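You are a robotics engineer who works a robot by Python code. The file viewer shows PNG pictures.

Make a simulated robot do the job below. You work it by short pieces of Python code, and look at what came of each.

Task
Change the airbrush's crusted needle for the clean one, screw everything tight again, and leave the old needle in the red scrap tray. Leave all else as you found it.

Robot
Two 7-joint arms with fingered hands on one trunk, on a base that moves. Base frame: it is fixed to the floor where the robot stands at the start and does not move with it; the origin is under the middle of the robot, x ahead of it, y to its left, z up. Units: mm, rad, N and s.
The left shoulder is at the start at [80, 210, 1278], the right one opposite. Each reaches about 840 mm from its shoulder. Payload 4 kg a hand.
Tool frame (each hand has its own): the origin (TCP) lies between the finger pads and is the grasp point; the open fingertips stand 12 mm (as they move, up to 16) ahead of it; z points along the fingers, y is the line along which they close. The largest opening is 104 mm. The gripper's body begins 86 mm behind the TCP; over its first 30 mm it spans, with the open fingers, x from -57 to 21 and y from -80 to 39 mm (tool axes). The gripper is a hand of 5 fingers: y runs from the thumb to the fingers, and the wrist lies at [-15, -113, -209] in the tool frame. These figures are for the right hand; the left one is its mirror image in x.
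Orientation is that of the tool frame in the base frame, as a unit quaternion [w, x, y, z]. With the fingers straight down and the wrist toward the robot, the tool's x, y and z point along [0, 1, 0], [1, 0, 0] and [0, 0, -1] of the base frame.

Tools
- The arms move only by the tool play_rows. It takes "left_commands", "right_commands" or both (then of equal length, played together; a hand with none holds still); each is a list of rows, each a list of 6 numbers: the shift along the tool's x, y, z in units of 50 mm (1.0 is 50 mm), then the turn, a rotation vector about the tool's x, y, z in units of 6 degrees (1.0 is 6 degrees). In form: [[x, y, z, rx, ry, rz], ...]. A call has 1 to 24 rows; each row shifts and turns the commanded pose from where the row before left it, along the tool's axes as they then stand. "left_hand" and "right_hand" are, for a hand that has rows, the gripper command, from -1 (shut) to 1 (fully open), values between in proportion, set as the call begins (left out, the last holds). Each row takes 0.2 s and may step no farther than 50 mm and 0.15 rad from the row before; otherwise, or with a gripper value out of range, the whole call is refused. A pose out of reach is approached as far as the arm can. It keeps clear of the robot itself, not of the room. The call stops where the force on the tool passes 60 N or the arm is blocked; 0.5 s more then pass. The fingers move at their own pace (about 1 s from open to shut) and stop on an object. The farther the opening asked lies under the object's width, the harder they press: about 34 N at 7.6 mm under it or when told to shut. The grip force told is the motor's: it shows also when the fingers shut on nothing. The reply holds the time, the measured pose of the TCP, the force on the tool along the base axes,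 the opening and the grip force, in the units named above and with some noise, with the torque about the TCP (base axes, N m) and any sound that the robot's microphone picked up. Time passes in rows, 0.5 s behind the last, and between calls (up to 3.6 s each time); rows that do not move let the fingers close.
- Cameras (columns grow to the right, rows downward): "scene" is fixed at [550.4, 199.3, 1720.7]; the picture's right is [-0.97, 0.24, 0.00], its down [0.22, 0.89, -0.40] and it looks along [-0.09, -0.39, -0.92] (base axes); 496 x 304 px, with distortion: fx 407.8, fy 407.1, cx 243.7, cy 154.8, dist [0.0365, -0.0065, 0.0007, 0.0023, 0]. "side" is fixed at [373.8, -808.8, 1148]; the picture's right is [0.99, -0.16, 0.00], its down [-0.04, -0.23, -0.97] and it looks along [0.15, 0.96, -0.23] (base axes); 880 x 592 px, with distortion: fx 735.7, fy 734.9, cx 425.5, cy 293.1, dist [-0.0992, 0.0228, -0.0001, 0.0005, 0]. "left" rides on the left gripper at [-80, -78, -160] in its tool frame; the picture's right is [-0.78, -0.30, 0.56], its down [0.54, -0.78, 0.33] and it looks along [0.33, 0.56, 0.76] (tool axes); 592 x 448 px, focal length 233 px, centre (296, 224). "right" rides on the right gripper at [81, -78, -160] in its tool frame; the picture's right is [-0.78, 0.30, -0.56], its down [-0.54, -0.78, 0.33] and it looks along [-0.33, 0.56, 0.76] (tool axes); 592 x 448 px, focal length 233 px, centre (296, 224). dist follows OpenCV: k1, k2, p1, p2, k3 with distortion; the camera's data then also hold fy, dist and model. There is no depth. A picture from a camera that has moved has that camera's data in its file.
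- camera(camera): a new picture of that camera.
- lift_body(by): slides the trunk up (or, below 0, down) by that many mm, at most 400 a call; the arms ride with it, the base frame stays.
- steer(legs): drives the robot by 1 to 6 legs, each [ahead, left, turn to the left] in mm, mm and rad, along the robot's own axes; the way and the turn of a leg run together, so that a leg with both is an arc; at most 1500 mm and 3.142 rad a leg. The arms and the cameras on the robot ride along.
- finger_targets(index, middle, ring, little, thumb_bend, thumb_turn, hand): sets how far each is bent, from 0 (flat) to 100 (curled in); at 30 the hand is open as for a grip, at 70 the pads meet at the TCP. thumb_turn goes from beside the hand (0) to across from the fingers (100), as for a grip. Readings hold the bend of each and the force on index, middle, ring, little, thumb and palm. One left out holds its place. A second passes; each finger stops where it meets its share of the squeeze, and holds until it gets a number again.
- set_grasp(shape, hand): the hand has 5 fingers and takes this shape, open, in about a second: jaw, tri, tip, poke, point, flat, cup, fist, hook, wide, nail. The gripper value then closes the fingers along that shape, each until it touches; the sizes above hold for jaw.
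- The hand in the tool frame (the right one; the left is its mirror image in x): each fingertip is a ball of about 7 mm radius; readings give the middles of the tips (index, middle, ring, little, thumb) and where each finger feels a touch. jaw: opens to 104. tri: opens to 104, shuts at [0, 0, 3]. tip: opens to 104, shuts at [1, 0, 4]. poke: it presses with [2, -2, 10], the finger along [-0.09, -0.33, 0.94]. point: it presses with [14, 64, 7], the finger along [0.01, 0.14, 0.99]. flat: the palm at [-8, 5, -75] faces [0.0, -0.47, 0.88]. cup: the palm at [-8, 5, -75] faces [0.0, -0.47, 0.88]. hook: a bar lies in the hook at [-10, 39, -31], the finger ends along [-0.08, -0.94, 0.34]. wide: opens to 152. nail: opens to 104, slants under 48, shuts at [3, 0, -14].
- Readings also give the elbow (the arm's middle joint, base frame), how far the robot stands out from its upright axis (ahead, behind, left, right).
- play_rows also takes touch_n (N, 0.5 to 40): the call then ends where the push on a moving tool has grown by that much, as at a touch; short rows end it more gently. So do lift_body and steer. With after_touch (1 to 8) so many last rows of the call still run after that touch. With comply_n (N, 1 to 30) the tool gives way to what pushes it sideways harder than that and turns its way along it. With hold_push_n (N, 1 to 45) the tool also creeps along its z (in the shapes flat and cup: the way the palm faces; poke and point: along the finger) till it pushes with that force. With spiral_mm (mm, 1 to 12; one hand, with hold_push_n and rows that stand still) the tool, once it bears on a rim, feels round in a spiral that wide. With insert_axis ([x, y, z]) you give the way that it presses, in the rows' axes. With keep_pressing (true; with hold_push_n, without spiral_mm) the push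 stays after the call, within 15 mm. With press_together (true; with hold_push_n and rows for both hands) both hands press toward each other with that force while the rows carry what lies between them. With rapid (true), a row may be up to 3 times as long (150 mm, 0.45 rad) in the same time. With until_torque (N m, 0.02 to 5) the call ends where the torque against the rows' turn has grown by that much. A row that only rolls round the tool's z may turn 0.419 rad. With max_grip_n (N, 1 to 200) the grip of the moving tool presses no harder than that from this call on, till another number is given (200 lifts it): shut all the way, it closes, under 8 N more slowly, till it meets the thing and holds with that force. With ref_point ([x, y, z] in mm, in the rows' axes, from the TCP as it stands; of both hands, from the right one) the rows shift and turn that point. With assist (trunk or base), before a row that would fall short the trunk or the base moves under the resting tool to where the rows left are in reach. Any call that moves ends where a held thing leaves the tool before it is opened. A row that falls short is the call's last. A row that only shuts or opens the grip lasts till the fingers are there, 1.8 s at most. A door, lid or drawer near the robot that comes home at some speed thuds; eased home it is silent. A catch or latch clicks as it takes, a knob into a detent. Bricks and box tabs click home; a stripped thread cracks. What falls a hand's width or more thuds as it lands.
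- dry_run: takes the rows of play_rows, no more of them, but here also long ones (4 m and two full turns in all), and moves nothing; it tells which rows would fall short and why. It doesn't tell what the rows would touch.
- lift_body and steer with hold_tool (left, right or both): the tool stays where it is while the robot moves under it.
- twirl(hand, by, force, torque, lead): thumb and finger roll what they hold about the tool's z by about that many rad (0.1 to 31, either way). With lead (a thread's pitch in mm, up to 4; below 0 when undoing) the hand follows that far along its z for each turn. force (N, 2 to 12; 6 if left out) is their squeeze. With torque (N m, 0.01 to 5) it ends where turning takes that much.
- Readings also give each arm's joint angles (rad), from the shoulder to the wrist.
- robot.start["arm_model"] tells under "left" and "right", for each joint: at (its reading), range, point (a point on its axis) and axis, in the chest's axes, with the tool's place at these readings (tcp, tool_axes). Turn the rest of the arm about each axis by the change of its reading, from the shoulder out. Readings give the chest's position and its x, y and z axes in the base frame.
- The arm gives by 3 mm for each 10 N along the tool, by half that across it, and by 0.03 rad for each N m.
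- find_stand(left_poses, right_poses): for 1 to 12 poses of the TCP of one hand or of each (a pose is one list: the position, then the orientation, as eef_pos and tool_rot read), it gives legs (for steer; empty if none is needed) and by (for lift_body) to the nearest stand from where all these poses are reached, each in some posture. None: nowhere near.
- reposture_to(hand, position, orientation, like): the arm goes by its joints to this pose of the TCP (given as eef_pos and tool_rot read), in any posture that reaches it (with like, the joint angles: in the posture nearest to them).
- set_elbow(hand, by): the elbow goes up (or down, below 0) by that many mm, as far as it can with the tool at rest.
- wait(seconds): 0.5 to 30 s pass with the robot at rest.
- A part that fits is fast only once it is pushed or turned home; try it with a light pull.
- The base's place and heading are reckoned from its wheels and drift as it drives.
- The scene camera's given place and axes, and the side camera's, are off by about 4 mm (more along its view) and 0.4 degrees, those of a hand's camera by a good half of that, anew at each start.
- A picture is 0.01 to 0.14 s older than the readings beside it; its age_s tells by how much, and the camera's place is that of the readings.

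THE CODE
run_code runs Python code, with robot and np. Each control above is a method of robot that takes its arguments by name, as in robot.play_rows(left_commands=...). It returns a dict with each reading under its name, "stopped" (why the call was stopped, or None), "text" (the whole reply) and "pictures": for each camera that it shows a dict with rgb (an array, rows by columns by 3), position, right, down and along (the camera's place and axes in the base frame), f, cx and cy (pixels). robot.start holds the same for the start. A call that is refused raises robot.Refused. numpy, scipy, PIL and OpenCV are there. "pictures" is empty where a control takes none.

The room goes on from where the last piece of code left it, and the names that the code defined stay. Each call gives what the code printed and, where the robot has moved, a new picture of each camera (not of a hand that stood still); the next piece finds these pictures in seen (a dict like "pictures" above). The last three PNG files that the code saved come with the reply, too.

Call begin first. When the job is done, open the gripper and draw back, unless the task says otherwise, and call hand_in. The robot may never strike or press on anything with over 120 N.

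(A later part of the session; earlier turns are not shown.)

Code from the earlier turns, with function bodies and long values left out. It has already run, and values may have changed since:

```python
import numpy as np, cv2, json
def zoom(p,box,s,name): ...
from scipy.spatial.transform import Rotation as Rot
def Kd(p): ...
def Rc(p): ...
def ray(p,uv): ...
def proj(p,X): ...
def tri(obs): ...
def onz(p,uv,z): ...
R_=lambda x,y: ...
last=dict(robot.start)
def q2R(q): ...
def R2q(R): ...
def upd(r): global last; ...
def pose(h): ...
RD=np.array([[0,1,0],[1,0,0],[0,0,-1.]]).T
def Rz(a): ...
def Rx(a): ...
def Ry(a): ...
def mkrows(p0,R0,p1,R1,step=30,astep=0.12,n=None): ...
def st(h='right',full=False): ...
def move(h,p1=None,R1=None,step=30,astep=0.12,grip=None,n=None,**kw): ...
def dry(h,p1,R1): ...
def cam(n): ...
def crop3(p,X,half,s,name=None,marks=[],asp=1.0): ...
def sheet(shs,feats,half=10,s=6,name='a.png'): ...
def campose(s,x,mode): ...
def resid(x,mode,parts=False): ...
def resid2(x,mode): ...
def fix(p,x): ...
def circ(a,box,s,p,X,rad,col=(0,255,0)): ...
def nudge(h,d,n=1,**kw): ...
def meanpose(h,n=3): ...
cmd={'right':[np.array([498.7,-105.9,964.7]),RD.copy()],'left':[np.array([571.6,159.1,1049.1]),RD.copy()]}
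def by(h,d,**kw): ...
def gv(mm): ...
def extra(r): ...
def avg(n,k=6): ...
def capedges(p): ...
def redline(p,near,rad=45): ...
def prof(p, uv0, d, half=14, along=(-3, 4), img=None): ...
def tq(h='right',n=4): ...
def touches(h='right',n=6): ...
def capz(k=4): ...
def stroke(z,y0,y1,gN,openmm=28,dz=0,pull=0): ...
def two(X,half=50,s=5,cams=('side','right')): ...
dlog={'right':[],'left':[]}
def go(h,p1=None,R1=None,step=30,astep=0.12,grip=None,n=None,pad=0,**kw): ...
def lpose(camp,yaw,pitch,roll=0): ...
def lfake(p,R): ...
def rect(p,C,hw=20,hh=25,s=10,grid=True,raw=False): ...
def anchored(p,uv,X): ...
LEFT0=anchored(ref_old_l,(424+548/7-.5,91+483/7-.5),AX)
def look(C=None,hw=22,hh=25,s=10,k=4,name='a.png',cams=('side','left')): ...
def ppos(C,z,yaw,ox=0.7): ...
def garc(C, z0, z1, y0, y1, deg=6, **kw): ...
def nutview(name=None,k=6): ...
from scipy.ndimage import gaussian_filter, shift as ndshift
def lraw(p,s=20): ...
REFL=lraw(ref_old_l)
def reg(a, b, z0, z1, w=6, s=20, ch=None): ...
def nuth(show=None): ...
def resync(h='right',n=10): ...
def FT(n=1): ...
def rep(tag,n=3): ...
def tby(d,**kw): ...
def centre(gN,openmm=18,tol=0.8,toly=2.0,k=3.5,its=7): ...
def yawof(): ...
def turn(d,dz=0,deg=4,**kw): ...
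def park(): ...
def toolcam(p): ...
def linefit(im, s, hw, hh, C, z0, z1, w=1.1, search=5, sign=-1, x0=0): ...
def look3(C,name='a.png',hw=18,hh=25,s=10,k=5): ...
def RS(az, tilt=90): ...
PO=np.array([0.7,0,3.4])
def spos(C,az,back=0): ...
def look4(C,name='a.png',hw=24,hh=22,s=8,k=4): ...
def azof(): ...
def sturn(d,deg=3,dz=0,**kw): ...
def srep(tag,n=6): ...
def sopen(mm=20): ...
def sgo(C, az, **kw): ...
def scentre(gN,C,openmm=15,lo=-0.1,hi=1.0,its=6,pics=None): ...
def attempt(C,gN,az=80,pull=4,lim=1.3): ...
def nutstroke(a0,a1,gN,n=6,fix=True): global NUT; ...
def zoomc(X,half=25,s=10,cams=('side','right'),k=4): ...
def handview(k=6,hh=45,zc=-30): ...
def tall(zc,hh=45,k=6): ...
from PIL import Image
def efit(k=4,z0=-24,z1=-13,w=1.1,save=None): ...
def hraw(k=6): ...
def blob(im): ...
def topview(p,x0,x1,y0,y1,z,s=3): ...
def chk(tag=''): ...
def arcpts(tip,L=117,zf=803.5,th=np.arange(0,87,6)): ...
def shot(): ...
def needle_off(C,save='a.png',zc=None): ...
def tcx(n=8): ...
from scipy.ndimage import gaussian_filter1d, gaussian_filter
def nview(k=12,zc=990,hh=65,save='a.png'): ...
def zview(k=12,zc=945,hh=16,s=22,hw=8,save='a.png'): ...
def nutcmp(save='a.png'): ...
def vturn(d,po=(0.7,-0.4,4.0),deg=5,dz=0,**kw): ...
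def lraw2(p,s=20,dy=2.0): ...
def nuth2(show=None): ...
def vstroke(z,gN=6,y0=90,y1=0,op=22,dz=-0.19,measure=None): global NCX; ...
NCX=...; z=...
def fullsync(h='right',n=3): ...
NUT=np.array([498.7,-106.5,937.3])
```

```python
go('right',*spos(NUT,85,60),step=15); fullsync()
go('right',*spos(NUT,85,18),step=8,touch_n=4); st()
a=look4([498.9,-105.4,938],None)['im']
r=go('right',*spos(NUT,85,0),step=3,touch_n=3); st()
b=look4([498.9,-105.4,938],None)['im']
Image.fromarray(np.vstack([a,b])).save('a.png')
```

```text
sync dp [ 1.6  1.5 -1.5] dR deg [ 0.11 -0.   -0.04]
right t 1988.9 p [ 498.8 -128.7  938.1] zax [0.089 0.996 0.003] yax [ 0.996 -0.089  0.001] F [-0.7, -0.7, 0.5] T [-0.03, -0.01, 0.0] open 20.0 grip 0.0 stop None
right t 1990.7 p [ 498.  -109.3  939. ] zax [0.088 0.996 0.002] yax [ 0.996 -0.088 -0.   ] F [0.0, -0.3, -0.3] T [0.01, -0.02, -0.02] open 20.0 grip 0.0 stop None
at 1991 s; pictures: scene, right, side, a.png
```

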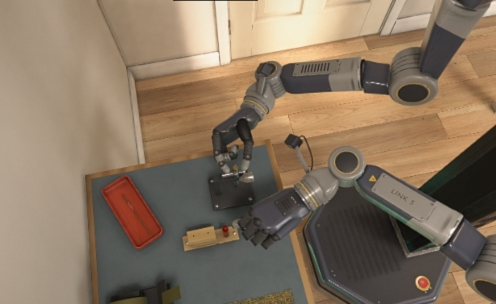

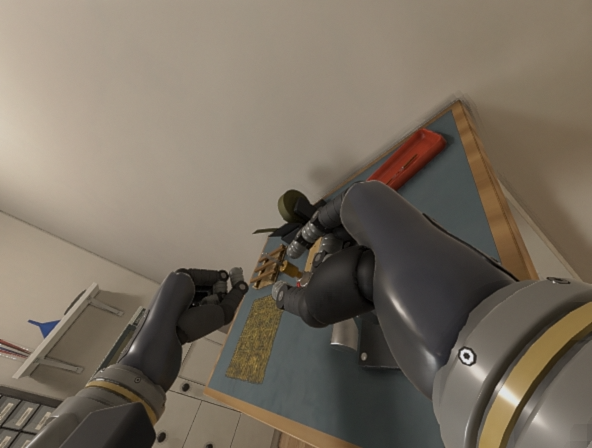

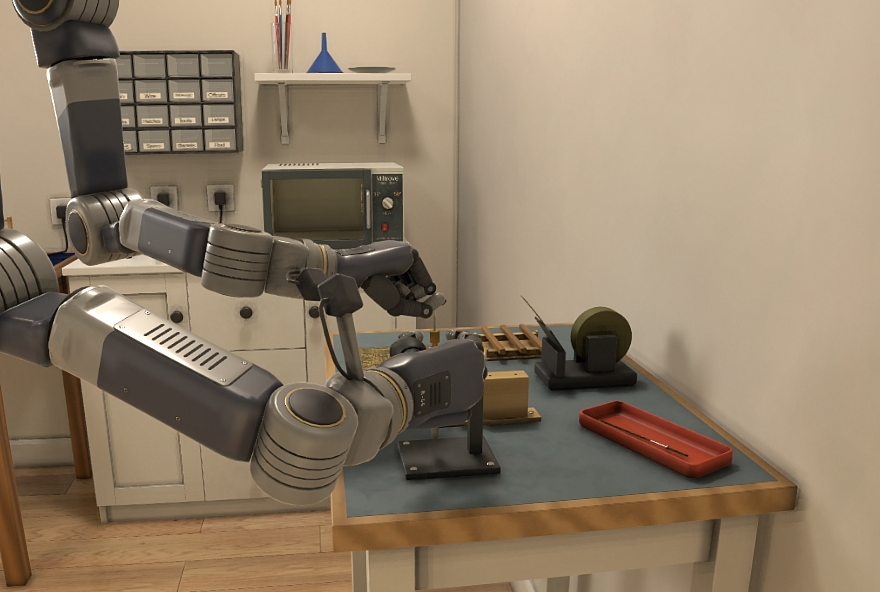

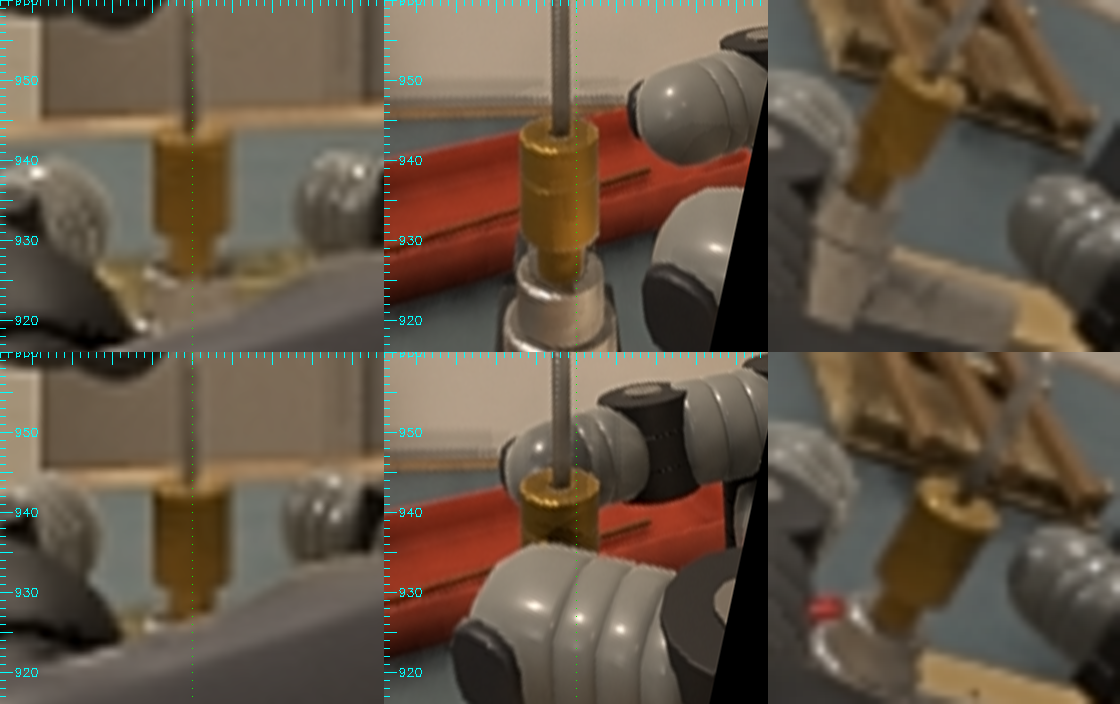

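```python
NUT=NUT+[0,0,-0.6]
go('right',*spos(NUT,85,0),n=1)
ok=scentre(8,[498.9,-105.4,938],openmm=18); print(ok)
NUT=cmd['right'][0]+cmd['right'][1]@PO; print(NUT)
sturn(-27,deg=3); srep('end',4)
for i in range(2):
    f,t=nutstroke(98,58,8,n=4)
    if t>0.03: break
sopen(20); L=look4([498.9,-105.4,938],'a.png'); print(NUT)
```

```text
grip [ 498.4 -109.9  936. ] az 85 F [-0.1  1.7  2.4] Tnut -0.014 N 8.5 8.8 6.7 open 2.3 [1.2, 9.6, 5.0] [0.0, -10.1, 2.5]
      [[1.0, 5.0, 2.6], None, None, None, [0.4, -5.6, 1.5]]
  grip [ 498.8 -110.9  936. ] az 85 F [-0.1  0.5 -0. ] Tnut 0.012 N 8.7 8.1 7.8 open 2.8 [1.4, 9.2, 4.9] [0.6, -10.2, 3.3]
      [[0.7, 3.8, 5.4], None, None, None, [-1.1, -4.5, 2.8]]
True
[ 499.12816719 -107.53852687  936.7       ]
end az 58 F [ 0.2  0.6 -0.6] Tnut -0.003 N 8.1 8.6 7.9 open 2.9 [0.4, 9.2, 3.3] [0.6, -10.2, 3.3]
grip az 98 F [-0.1  1.6  0.6] Tnut -0.009 N 7.2 8.3 6.3 open 6.6 [0.8, 8.8, 3.4] [-0.1, -9.6, 2.1]
end az 58 F [ 0.2 -0.6  1.2] Tnut 0.013 N 8.0 5.9 7.2 open 5.8 [0.8, 8.8, 3.4] [-0.1, -10.5, 3.4]
grip az 98 F [0.1 2.3 0.1] Tnut 0.008 N 8.5 8.4 6.1 open 4.3 [1.3, 10.3, 5.1] [-0.3, -8.8, 2.7]
end az 58 F [-0.1  0.2 -3.4] Tnut 0.011 N 7.8 7.0 7.1 open 4.3 [1.1, 7.5, 3.7] [-0.3, -10.6, 1.3]
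[ 499.62113914 -107.60096525  936.7       ]
at 2033 s; pictures: scene, right, side, a.png
```

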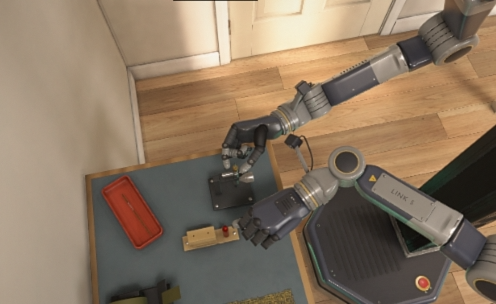

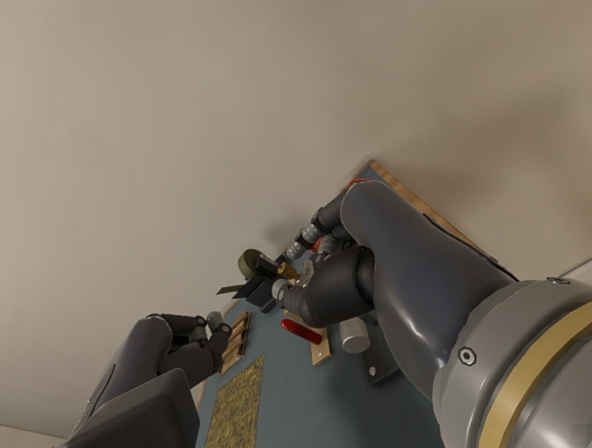

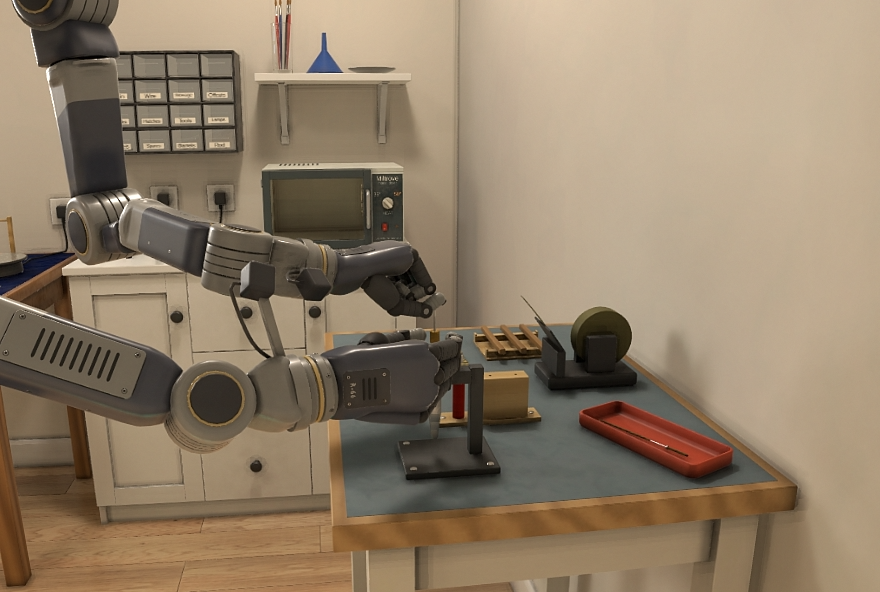

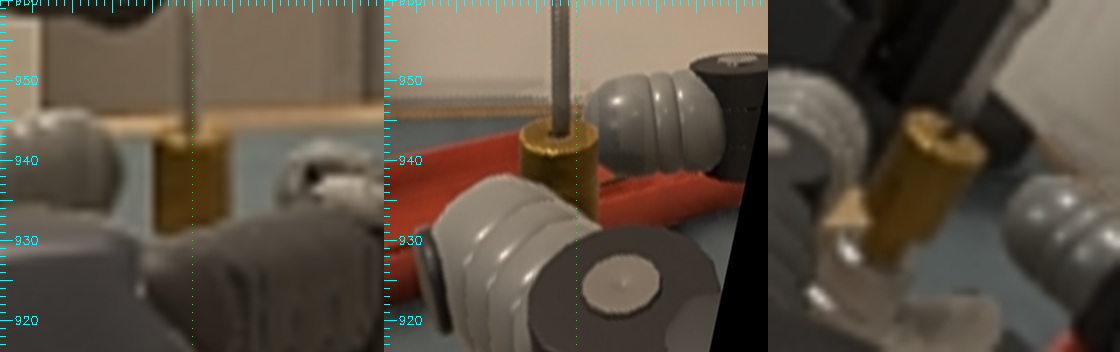

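```python
def tstroke(gN,a0=98,a1=58,da=20,lim=0.035,n=5,op=20,adapt=True):
    global NUT
    sopen(op); sgo(NUT,a0)
    go('right',grip=-1,n=10,max_grip_n=gN); f,t=srep('grip',3)
    if adapt: NUT=NUT+cmd['right'][1]@np.array([0,np.clip(f[1]*0.12,-.3,.3),np.clip(-f[2]*1.5/gN,-.4,.4)])
    a=a0
    while a>a1+0.1:
        d=min(da,a-a1); sturn(-d,deg=3); a-=d
        f,t=srep('   turn',n)
        if t>lim: break
    return t
for i in range(4):
    t=tstroke(12)
    if t>0.035: break
print(NUT)
```

```text
grip az 98 F [ 0.   2.5 -2.9] Tnut -0.001 N 11.8 11.0 8.8 open 4.8 [0.7, 7.4, 4.6] [0.2, -9.1, 2.7]
   turn az 78 F [ 0.4  0.9 -7.9] Tnut 0.013 N 6.6 5.5 3.6 open 0.0 [3.2, 2.4, 3.4] [-0.4, -5.4, 1.9]
   turn az 58 F [ 1.5 -0.5 -9.9] Tnut 0.010 N 4.9 0.1 10.9 open 0.0 [2.0, 1.5, 3.8] [-0.4, -5.4, 1.9]
grip az 98 F [-0.1  0.2 -3.3] Tnut -0.009 N 12.4 10.1 10.2 open 6.7 [1.2, 9.3, 3.9] [-0.1, -9.1, 1.8]
   turn az 78 F [ 0.2 -0.9 -4.2] Tnut 0.025 N 11.4 9.3 11.1 open 6.7 [0.6, 7.9, 3.0] [0.4, -8.4, 2.0]
   turn az 58 F [ 0.6 -1.2 -7.2] Tnut 0.030 N 4.8 3.2 7.0 open 6.9 [2.4, 5.2, 2.4] [0.9, -7.5, 3.3]
grip az 98 F [0.2 0.4 0.7] Tnut 0.015 N 12.1 12.6 11.3 open 3.3 [0.9, 9.9, 5.4] [-0.2, -8.7, 1.7]
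   turn az 78 F [ 0.1  1.9 -0.8] Tnut 0.032 N 11.5 13.2 11.1 open 2.4 [0.6, 9.2, 5.2] [2.0, -9.0, 2.8]
   turn az 58 F [ 0.3  1.5 -4.5] Tnut 0.005 N 5.2 6.5 5.8 open 3.8 [1.6, 9.1, 3.7] [0.3, -9.0, 2.4]
grip az 98 F [ 0.9  2.4 -0.1] Tnut -0.028 N 12.2 13.5 10.7 open 0.7 [7.0, 8.6, 4.7] [0.1, -9.5, 2.8]
   turn az 78 F [ 0.  -0.3  1.6] Tnut 0.047 N 11.9 12.3 11.9 open 1.8 [6.3, 9.6, 5.5] [4.7, -9.0, 3.3]
[ 500.18111394 -106.82817929  936.7       ]
at 2099 s; pictures: scene, right, side
```

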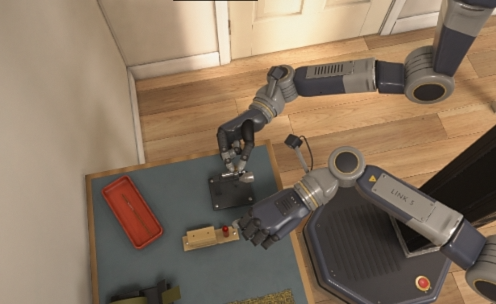

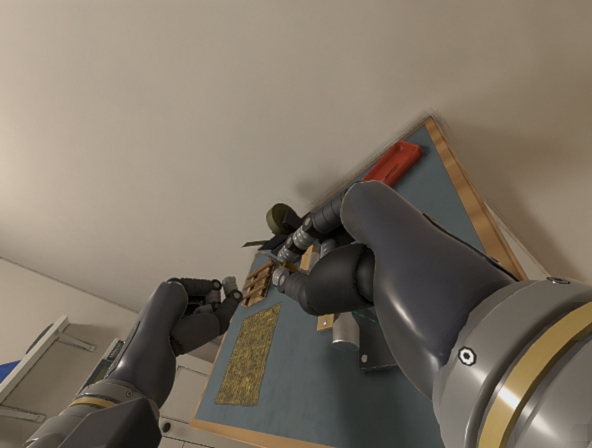

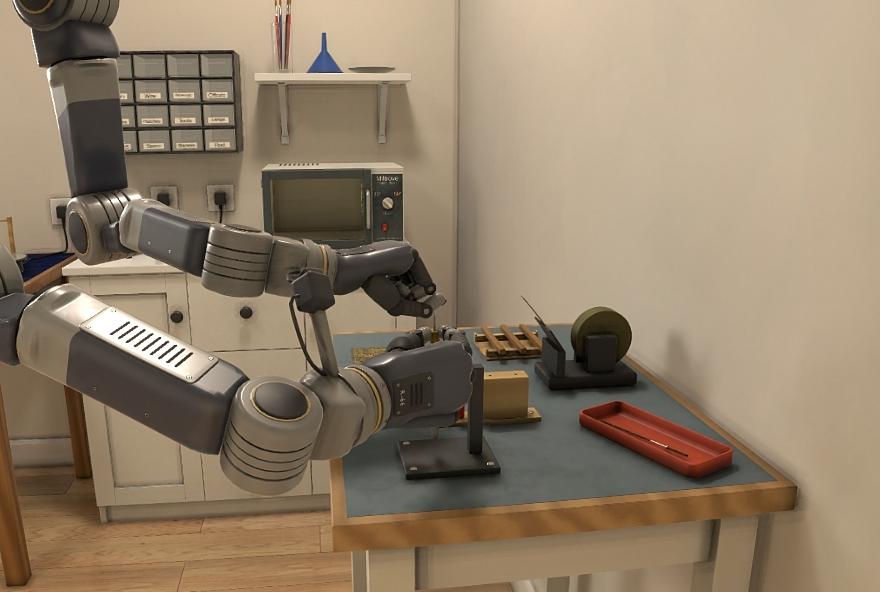

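```python
a=look4([498.9,-105.4,938],None)['im']; st(full=True); print(cmd['right'][0])
sopen(20); b=look4([498.9,-105.4,938],None)['im']; fullsync()
print(cmd['right'][0]+cmd['right'][1]@PO)
tby([0,0,-30]); nuth2('b.png')
Image.fromarray(np.vstack([a,b])).save('a.png')
```

```text
right t 2099.4 p [ 497.1 -109.1  935.1] zax [ 0.207  0.978 -0.006] yax [ 0.978 -0.207 -0.001] F [0.7, 2.2, 0.3] T [-0.02, 0.03, 0.02] open 1.8 grip 11.9 stop None
  tips [[6.3, 9.6, 5.5], [-9.1, -2.2, -58.0], [-26.0, -4.3, -64.4], [-36.5, -5.6, -70.2], [4.7, -9.0, 3.3]] ff [12.3, 0.0, 0.1, 0.0, 11.9, 0.1] bend [66.0, 100.0, 100.0, 100.0, 69.0, 100.0] j [-0.922, 0.077, 1.33, 1.173, 1.674, -1.127, -0.424]
[ 499.18624748 -110.20484104  936.        ]
sync dp [-1.5  0.5  0.8] dR deg [-0.38  0.21  0.  ]
[ 498.40928132 -106.36968984  937.47524383]
   body [ 0.  -0.3] nut bottom [-0.15  0.1 ] nut upper [-0.1  0.2]
at 2103 s; pictures: scene, right, side, b.png, a.png
```

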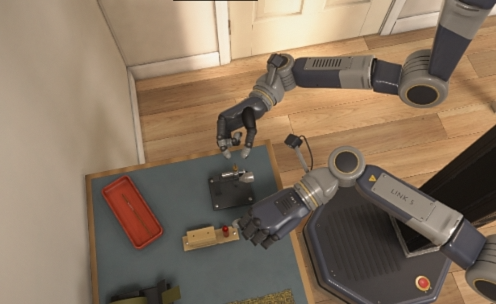

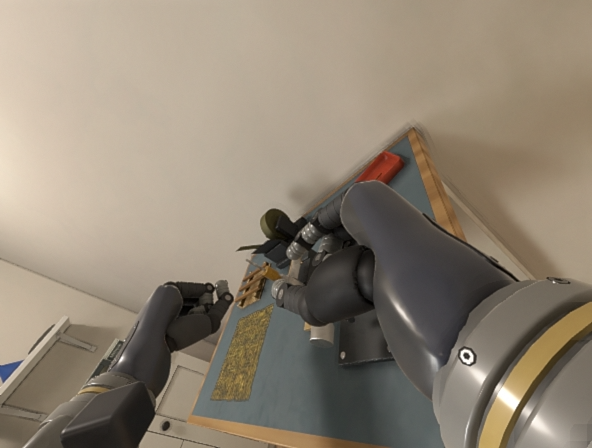

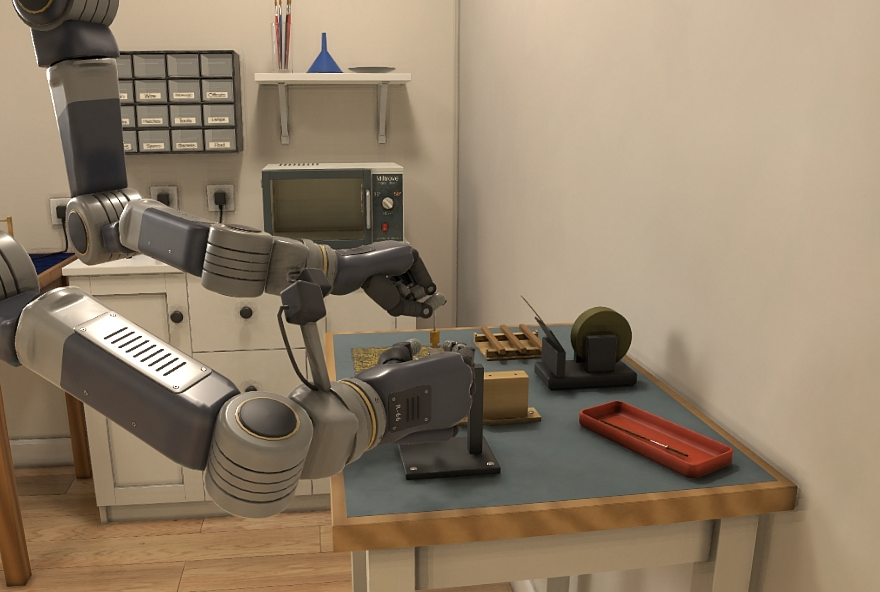

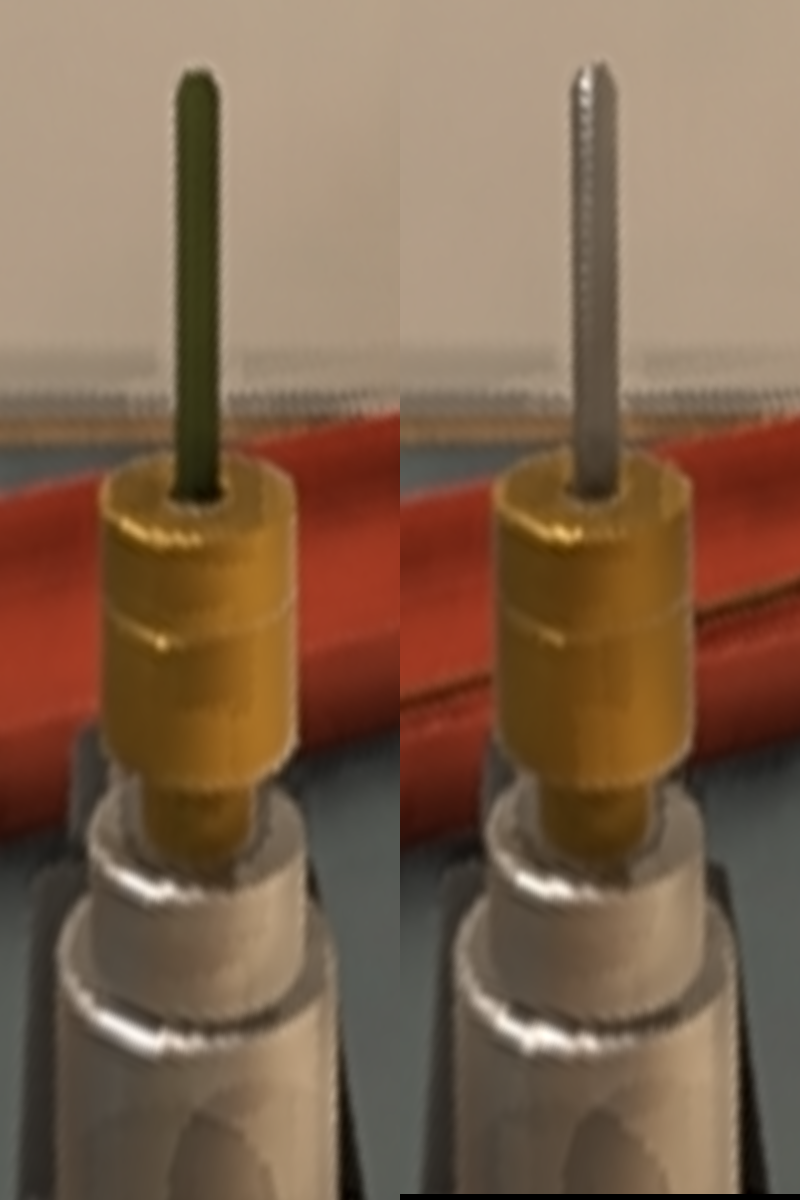

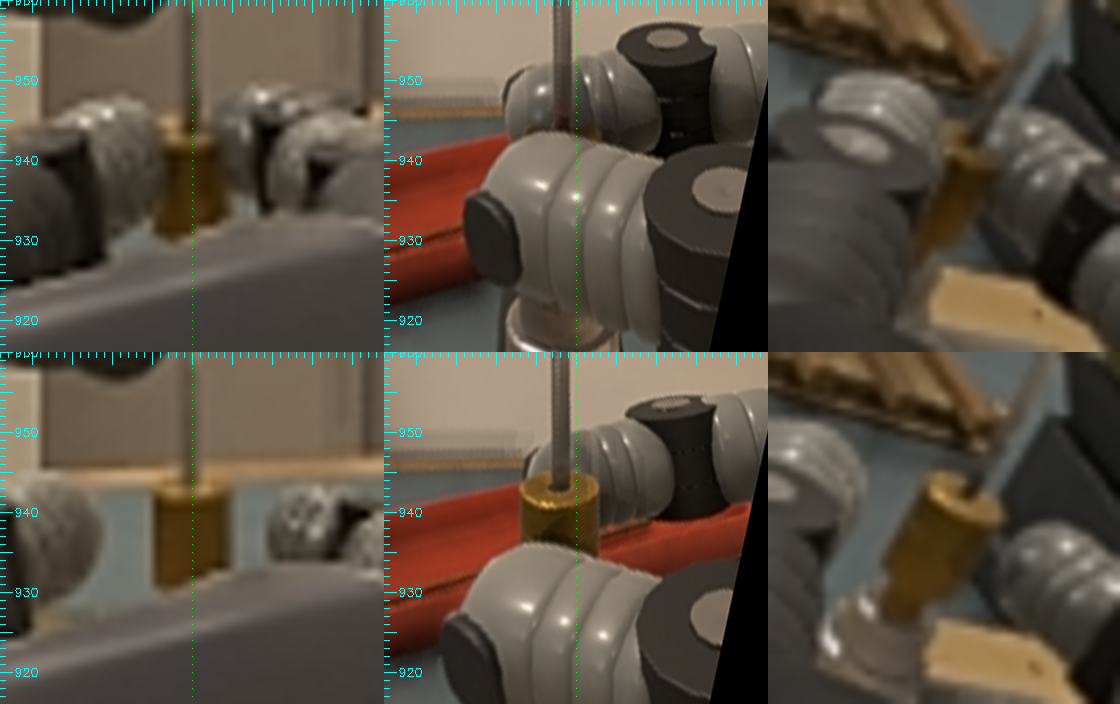

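```python
NUT=np.array([499.0,-106.6,936.3])
go('right',*spos(NUT,88,30),step=8,astep=0.05); go('right',*spos(NUT,88,0),step=5,touch_n=4)
a=look4([498.9,-105.4,938],None)['im']
ok=scentre(12,None,openmm=15,lo=0.0,hi=1.2); print(ok)
b=look4([498.9,-105.4,938],None)['im']
Image.fromarray(np.vstack([a,b])).save('a.png')
```

```text
  grip [ 498.9 -110.   935.6] az 88 F [0.2 1.8 1.8] Tnut 0.011 N 12.4 13.1 10.6 open 3.6 [3.8, 8.8, 5.4] [2.0, -9.2, 3.3]
      [[3.9, 5.6, 4.0], None, None, None, [1.7, -4.4, 3.8]]
  grip [ 499.4 -110.6  935.6] az 88 F [0.1 1.8 0.2] Tnut -0.019 N 11.8 11.8 9.7 open 4.5 [1.4, 8.3, 4.2] [-0.2, -10.2, 2.3]
      [[0.8, 4.7, 3.9], None, None, None, [0.0, -4.4, 2.9]]
  grip [ 499.9 -110.5  935.6] az 88 F [ 0.5  0.9 -8.9] Tnut -0.017 N 5.3 5.7 5.3 open 3.5 [1.8, 4.9, 2.3] [0.2, -4.9, 1.4]
      [[2.2, 2.5, 7.5], None, None, None, [0.1, -1.6, 6.5]]
  grip [ 500.2 -109.5  935.6] az 88 F [20.5  0.5 -6.2] Tnut 0.002 N 4.8 25.7 0.0 open 0.7 [1.4, 0.5, 1.8] [3.1, -7.1, 2.6]
      [[-0.9, 0.4, 6.8], None, None, None, None]
  grip [ 500.4 -108.5  935.6] az 88 F [-0.1 -0.3  0.5] Tnut 0.029 N 12.3 10.9 10.9 open 5.8 [0.7, 7.9, 4.0] [0.3, -10.4, 2.8]
      [[1.3, 3.8, 3.0], None, None, None, [0.0, -5.3, 4.3]]
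True
at 2139 s; pictures: scene, right, side, a.png
```

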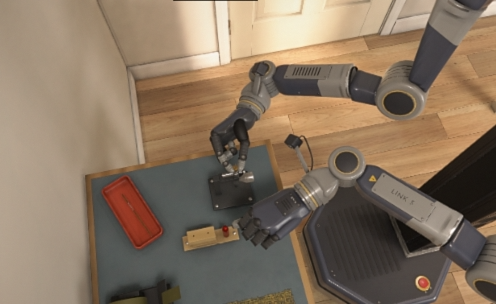

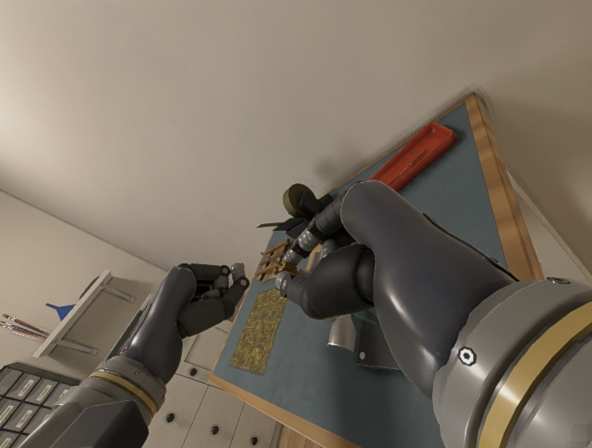

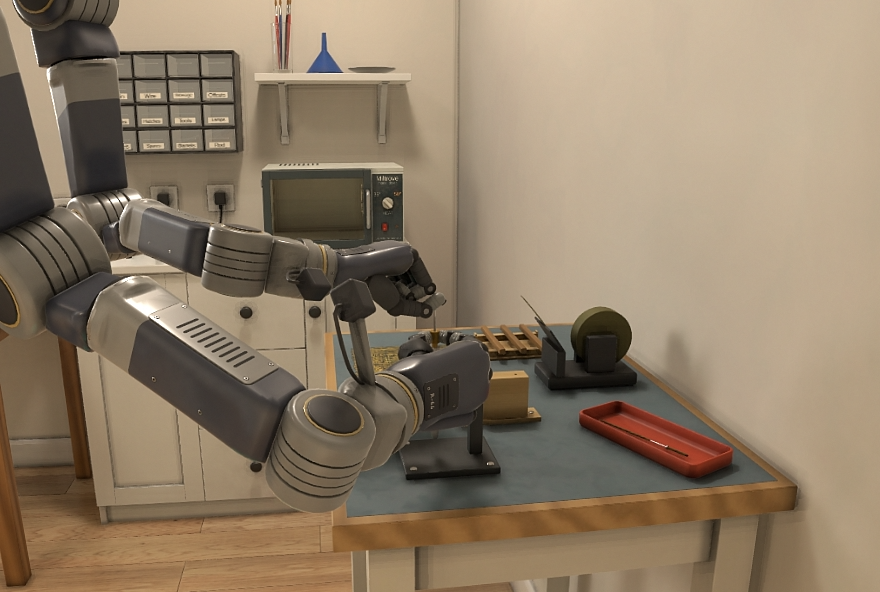

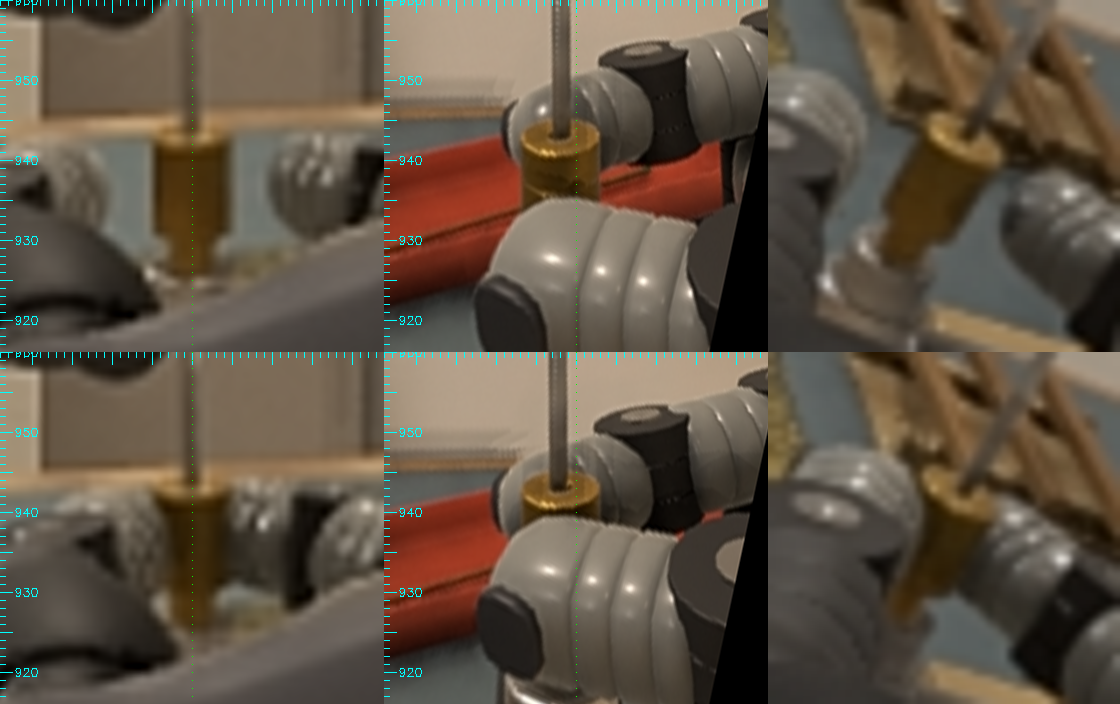

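```python
go('right',grip=-1,n=5,max_grip_n=20); f,t=srep('grip',4); print(last.get('right_touch'))
for i in range(6):
    if f[2]<-2.5 or abs(f[0])>5: break
    sturn(-5,deg=1.5); f,t=srep('   turn',8); print('       ',last.get('right_touch'))
    if t>0.085: break
look4([498.9,-105.4,938],'a.png');
```

```text
grip az 88 F [ 0.  -0.2  0.4] Tnut 0.009 N 20.0 18.9 19.0 open 3.5 [0.7, 7.9, 4.0] [0.3, -10.4, 2.8]
[[1.3, 3.8, 3.1], None, None, None, [0.0, -4.5, 3.0]]
   turn az 83 F [-0.  -1.4  0.7] Tnut 0.049 N 19.8 19.1 20.1 open 3.5 [0.7, 7.9, 4.0] [0.3, -10.4, 2.8]
        [[0.8, 4.0, 2.8], None, None, None, [0.4, -5.3, 4.3]]
   turn az 78 F [0.1 0.6 0.7] Tnut 0.051 N 20.2 20.1 19.3 open 3.4 [0.7, 7.9, 4.0] [0.3, -10.4, 2.8]
        [[1.4, 4.5, 2.6], None, None, None, [0.2, -5.2, 3.5]]
   turn az 73 F [-0.   0.4  5. ] Tnut -0.027 N 20.0 17.1 17.0 open 3.4 [1.7, 6.7, 3.7] [1.5, -8.5, 3.1]
        [[2.1, 4.0, 2.2], None, None, None, [0.6, -5.1, -0.5]]
   turn az 68 F [0.  1.2 7.8] Tnut -0.010 N 19.8 18.3 17.1 open 3.8 [1.7, 6.7, 3.7] [-0.3, -7.7, 2.0]
        [[0.5, 4.7, 1.1], None, None, None, [0.2, -4.0, -0.9]]
   turn az 63 F [-0.   2.2  9. ] Tnut 0.015 N 19.7 20.1 15.6 open 4.4 [1.7, 7.4, 2.9] [0.1, -6.3, 2.0]
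        [[2.1, 5.3, 0.4], None, None, None, [1.4, -3.3, -0.5]]
   turn az 58 F [0.1 3.1 9.8] Tnut 0.078 N 20.2 20.2 14.0 open 4.1 [0.7, 7.6, 4.1] [0.9, -7.5, 1.9]
        [[0.9, 6.3, 0.1], None, None, None, [1.1, -3.0, 0.2]]
at 2173 s; pictures: scene, right, side, a.png
```

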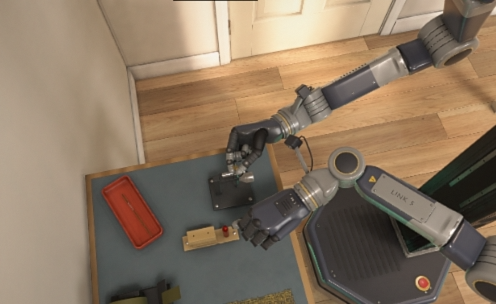

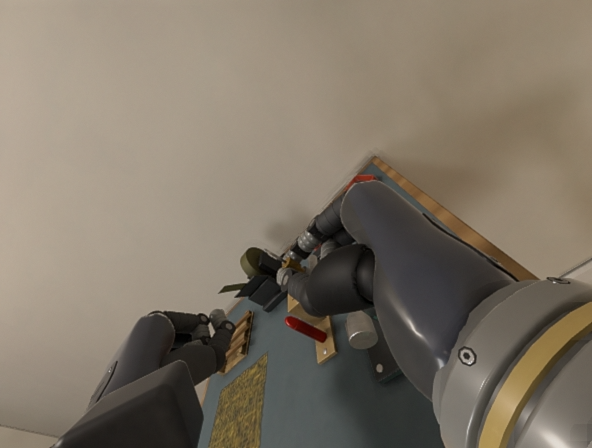

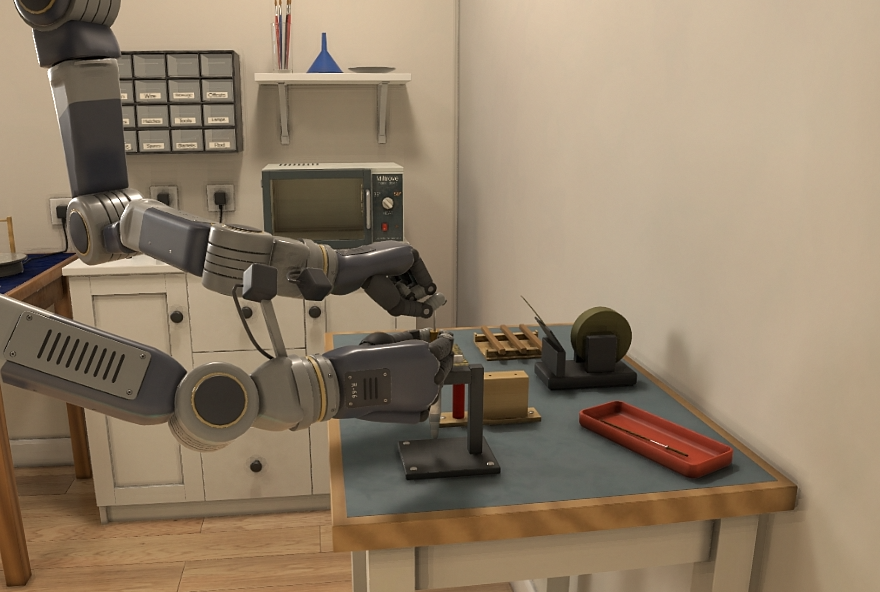

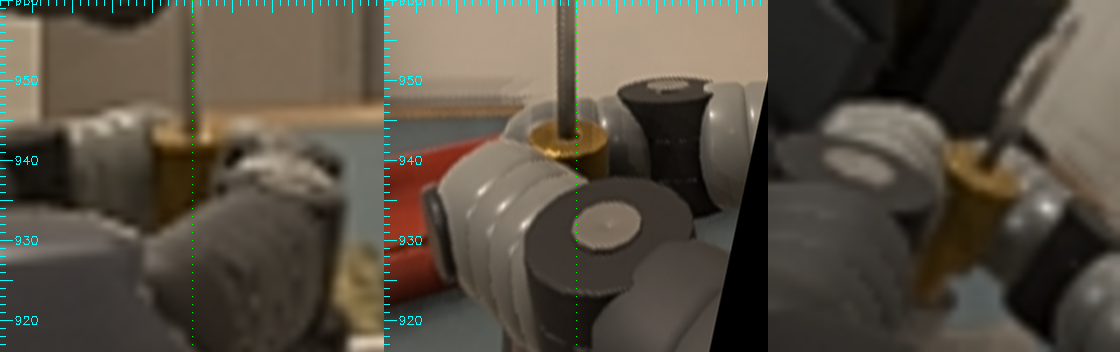

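```python
sopen(20); sturn(27,deg=5); fullsync(n=2); print(cmd['right'][0]+cmd['right'][1]@PO)
NUT=np.array([499.0,-106.4,936.6])
go('right',*spos(NUT,85,45),step=10); upd(robot.wait(seconds=0.5))
def nuttex(k=30):
    p=avg('left',k); return lraw2(p)
def showtex(ims,name='a.png'):
    out=[]
    for b in ims:
        c=b[430:830,80:320].mean(2); hp=c-gaussian_filter(c,14)
        a=np.clip(b[430:830,80:320],0,255).astype(np.uint8); h=np.clip(128+10*hp,0,255).astype(np.uint8)
        out.append(np.vstack([a,np.dstack([h]*3)]))
    Image.fromarray(np.hstack(out)).resize((int(240*len(ims)*1.4),1120),Image.BICUBIC).save(name)
T1=nuttex(); nuth2(); showtex([REFL,T1])
```

```text
sync dp [-0.1 -0.4 -0.3] dR deg [ 0.16 -0.29 -0.16]
[ 500.50206876 -105.46572531  935.96094253]
   body [ 0.25 -0.25] nut bottom [-0.2  0. ] nut upper [-0.3  0.1]
at 2180 s; pictures: scene, right, side, a.png
```

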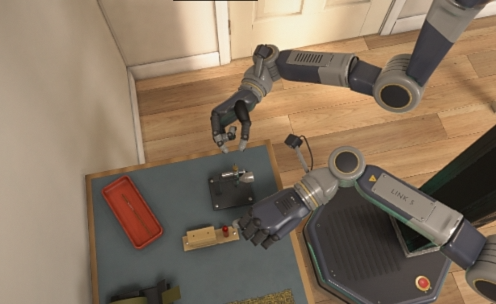

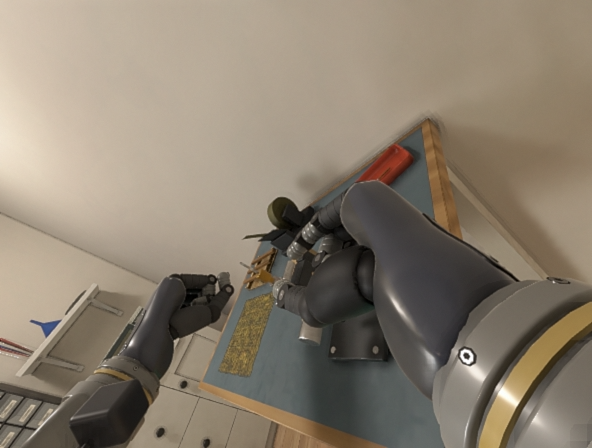

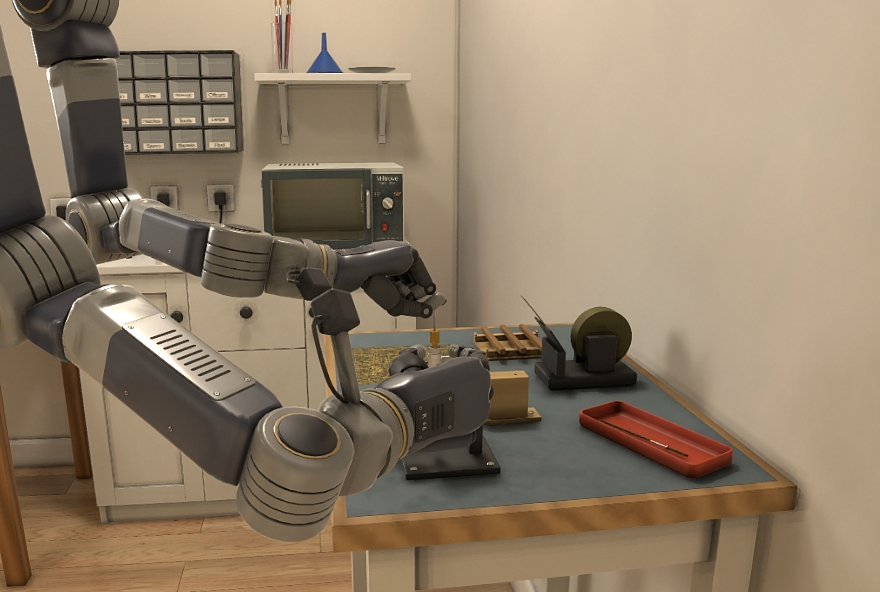

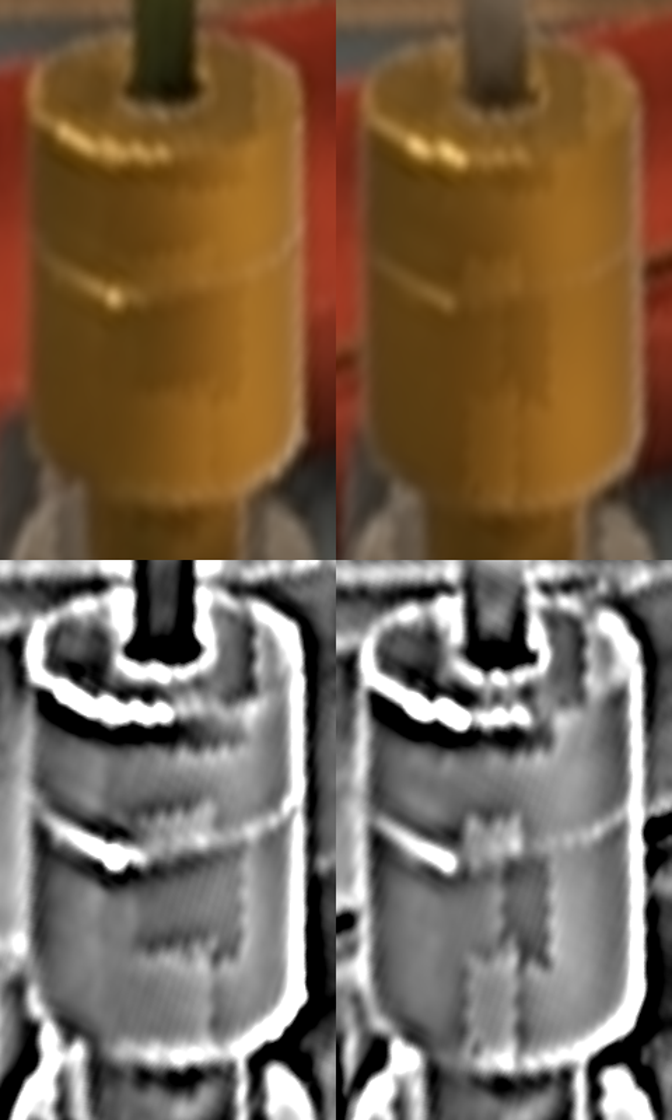

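```python
def scentre2(gN,openmm=16,lo=-0.3,hi=1.3,its=6):
    for it in range(its):
        r=go('right',grip=-1,n=8,max_grip_n=gN); f,t=srep('  grip %s'%cmd['right'][0].round(1),2); print('     ',last.get('right_touch'))
        N=min(last['right_finger forces'][0],last['right_finger forces'][4])
        if lo<=f[2]<=hi and abs(f[1])<1.6 and N>0.6*gN and last['right_fingertips'][0][0]<3: return True
        if it==its-1: return False
        go('right',grip=gv(openmm),n=4)
        dz=0 if lo<=f[2]<=hi else np.clip(-(f[2]-(lo+hi)/2)*0.35,-0.6,1.0)
        tby([0,np.clip(f[1]*0.25,-.6,.6),dz])
NUT=np.array([499.6,-106.0,936.2])
go('right',*spos(NUT,88,0),step=5,astep=0.03,touch_n=4)
ok=scentre2(8); print(ok)
if ok:
    go('right',grip=-1,n=4,max_grip_n=18); f,t=srep('grip',2)
    if -1<f[2]<3:
        go('right',grip=-1,n=4,max_grip_n=30); f,t=srep('grip',4); print(last.get('right_touch'))
        for i in range(3):
            if f[2]<-2.5 or f[2]>5 or abs(f[0])>5: break
            sturn(-4.5,deg=1.5); f,t=srep('   turn',8); print('       ',last.get('right_touch'))
            if t>0.09: break
a=look4([498.9,-105.4,938],'b.png')
sopen(20); print(cmd['right'][0]+cmd['right'][1]@PO)
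sturn(85-azof(),deg=5); go('right',*spos([499.0,-106.4,936.6],85,45),step=10); upd(robot.wait(seconds=0.5))
T2=nuttex(); nuth2(); showtex([T1,T2])
```

```text
grip [ 499.5 -109.4  935.5] az 88 F [-0.1  1.2  0. ] Tnut -0.001 N 8.4 8.2 6.8 open 4.0 [0.2, 10.7, 4.2] [-0.3, -8.8, 3.4]
      [[1.2, 4.8, 4.5], None, None, None, [-0.4, -3.7, 2.7]]
True
grip az 88 F [0.1 0.4 0.3] Tnut -0.029 N 17.9 17.4 16.9 open 3.8 [1.1, 8.6, 4.5] [-0.3, -8.1, 1.5]
grip az 88 F [0.1 0.3 0.4] Tnut -0.024 N 29.7 27.3 26.8 open 3.1 [1.1, 8.6, 4.5] [-0.3, -8.1, 1.5]
[[0.7, 5.7, 3.9], None, None, None, [0.6, -3.8, 2.0]]
   turn az 84 F [-0.   0.7  0.6] Tnut 0.009 N 29.7 28.5 27.5 open 3.1 [1.1, 8.6, 4.5] [-0.3, -8.1, 1.5]
        [[1.4, 5.9, 4.8], None, None, None, [-0.5, -3.2, 2.5]]
   turn az 79 F [0.2 0.1 0.4] Tnut 0.062 N 29.9 28.1 27.7 open 2.7 [1.4, 10.6, 4.0] [-0.3, -8.1, 1.5]
        [[1.1, 6.4, 4.3], None, None, None, [0.5, -2.5, 2.5]]
   turn az 74 F [0.2 0.4 0.5] Tnut 0.080 N 30.2 29.6 28.7 open 2.4 [1.9, 10.6, 4.7] [-0.4, -6.9, 2.4]
        [[0.8, 7.9, 3.9], None, None, None, [-1.0, -2.8, 3.2]]
[ 499.6 -106.   936.2]
   body [ 0.25 -0.25] nut bottom [-0.2  0. ] nut upper [-0.3  0.1]
at 2210 s; pictures: scene, right, side, b.png, a.png
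```

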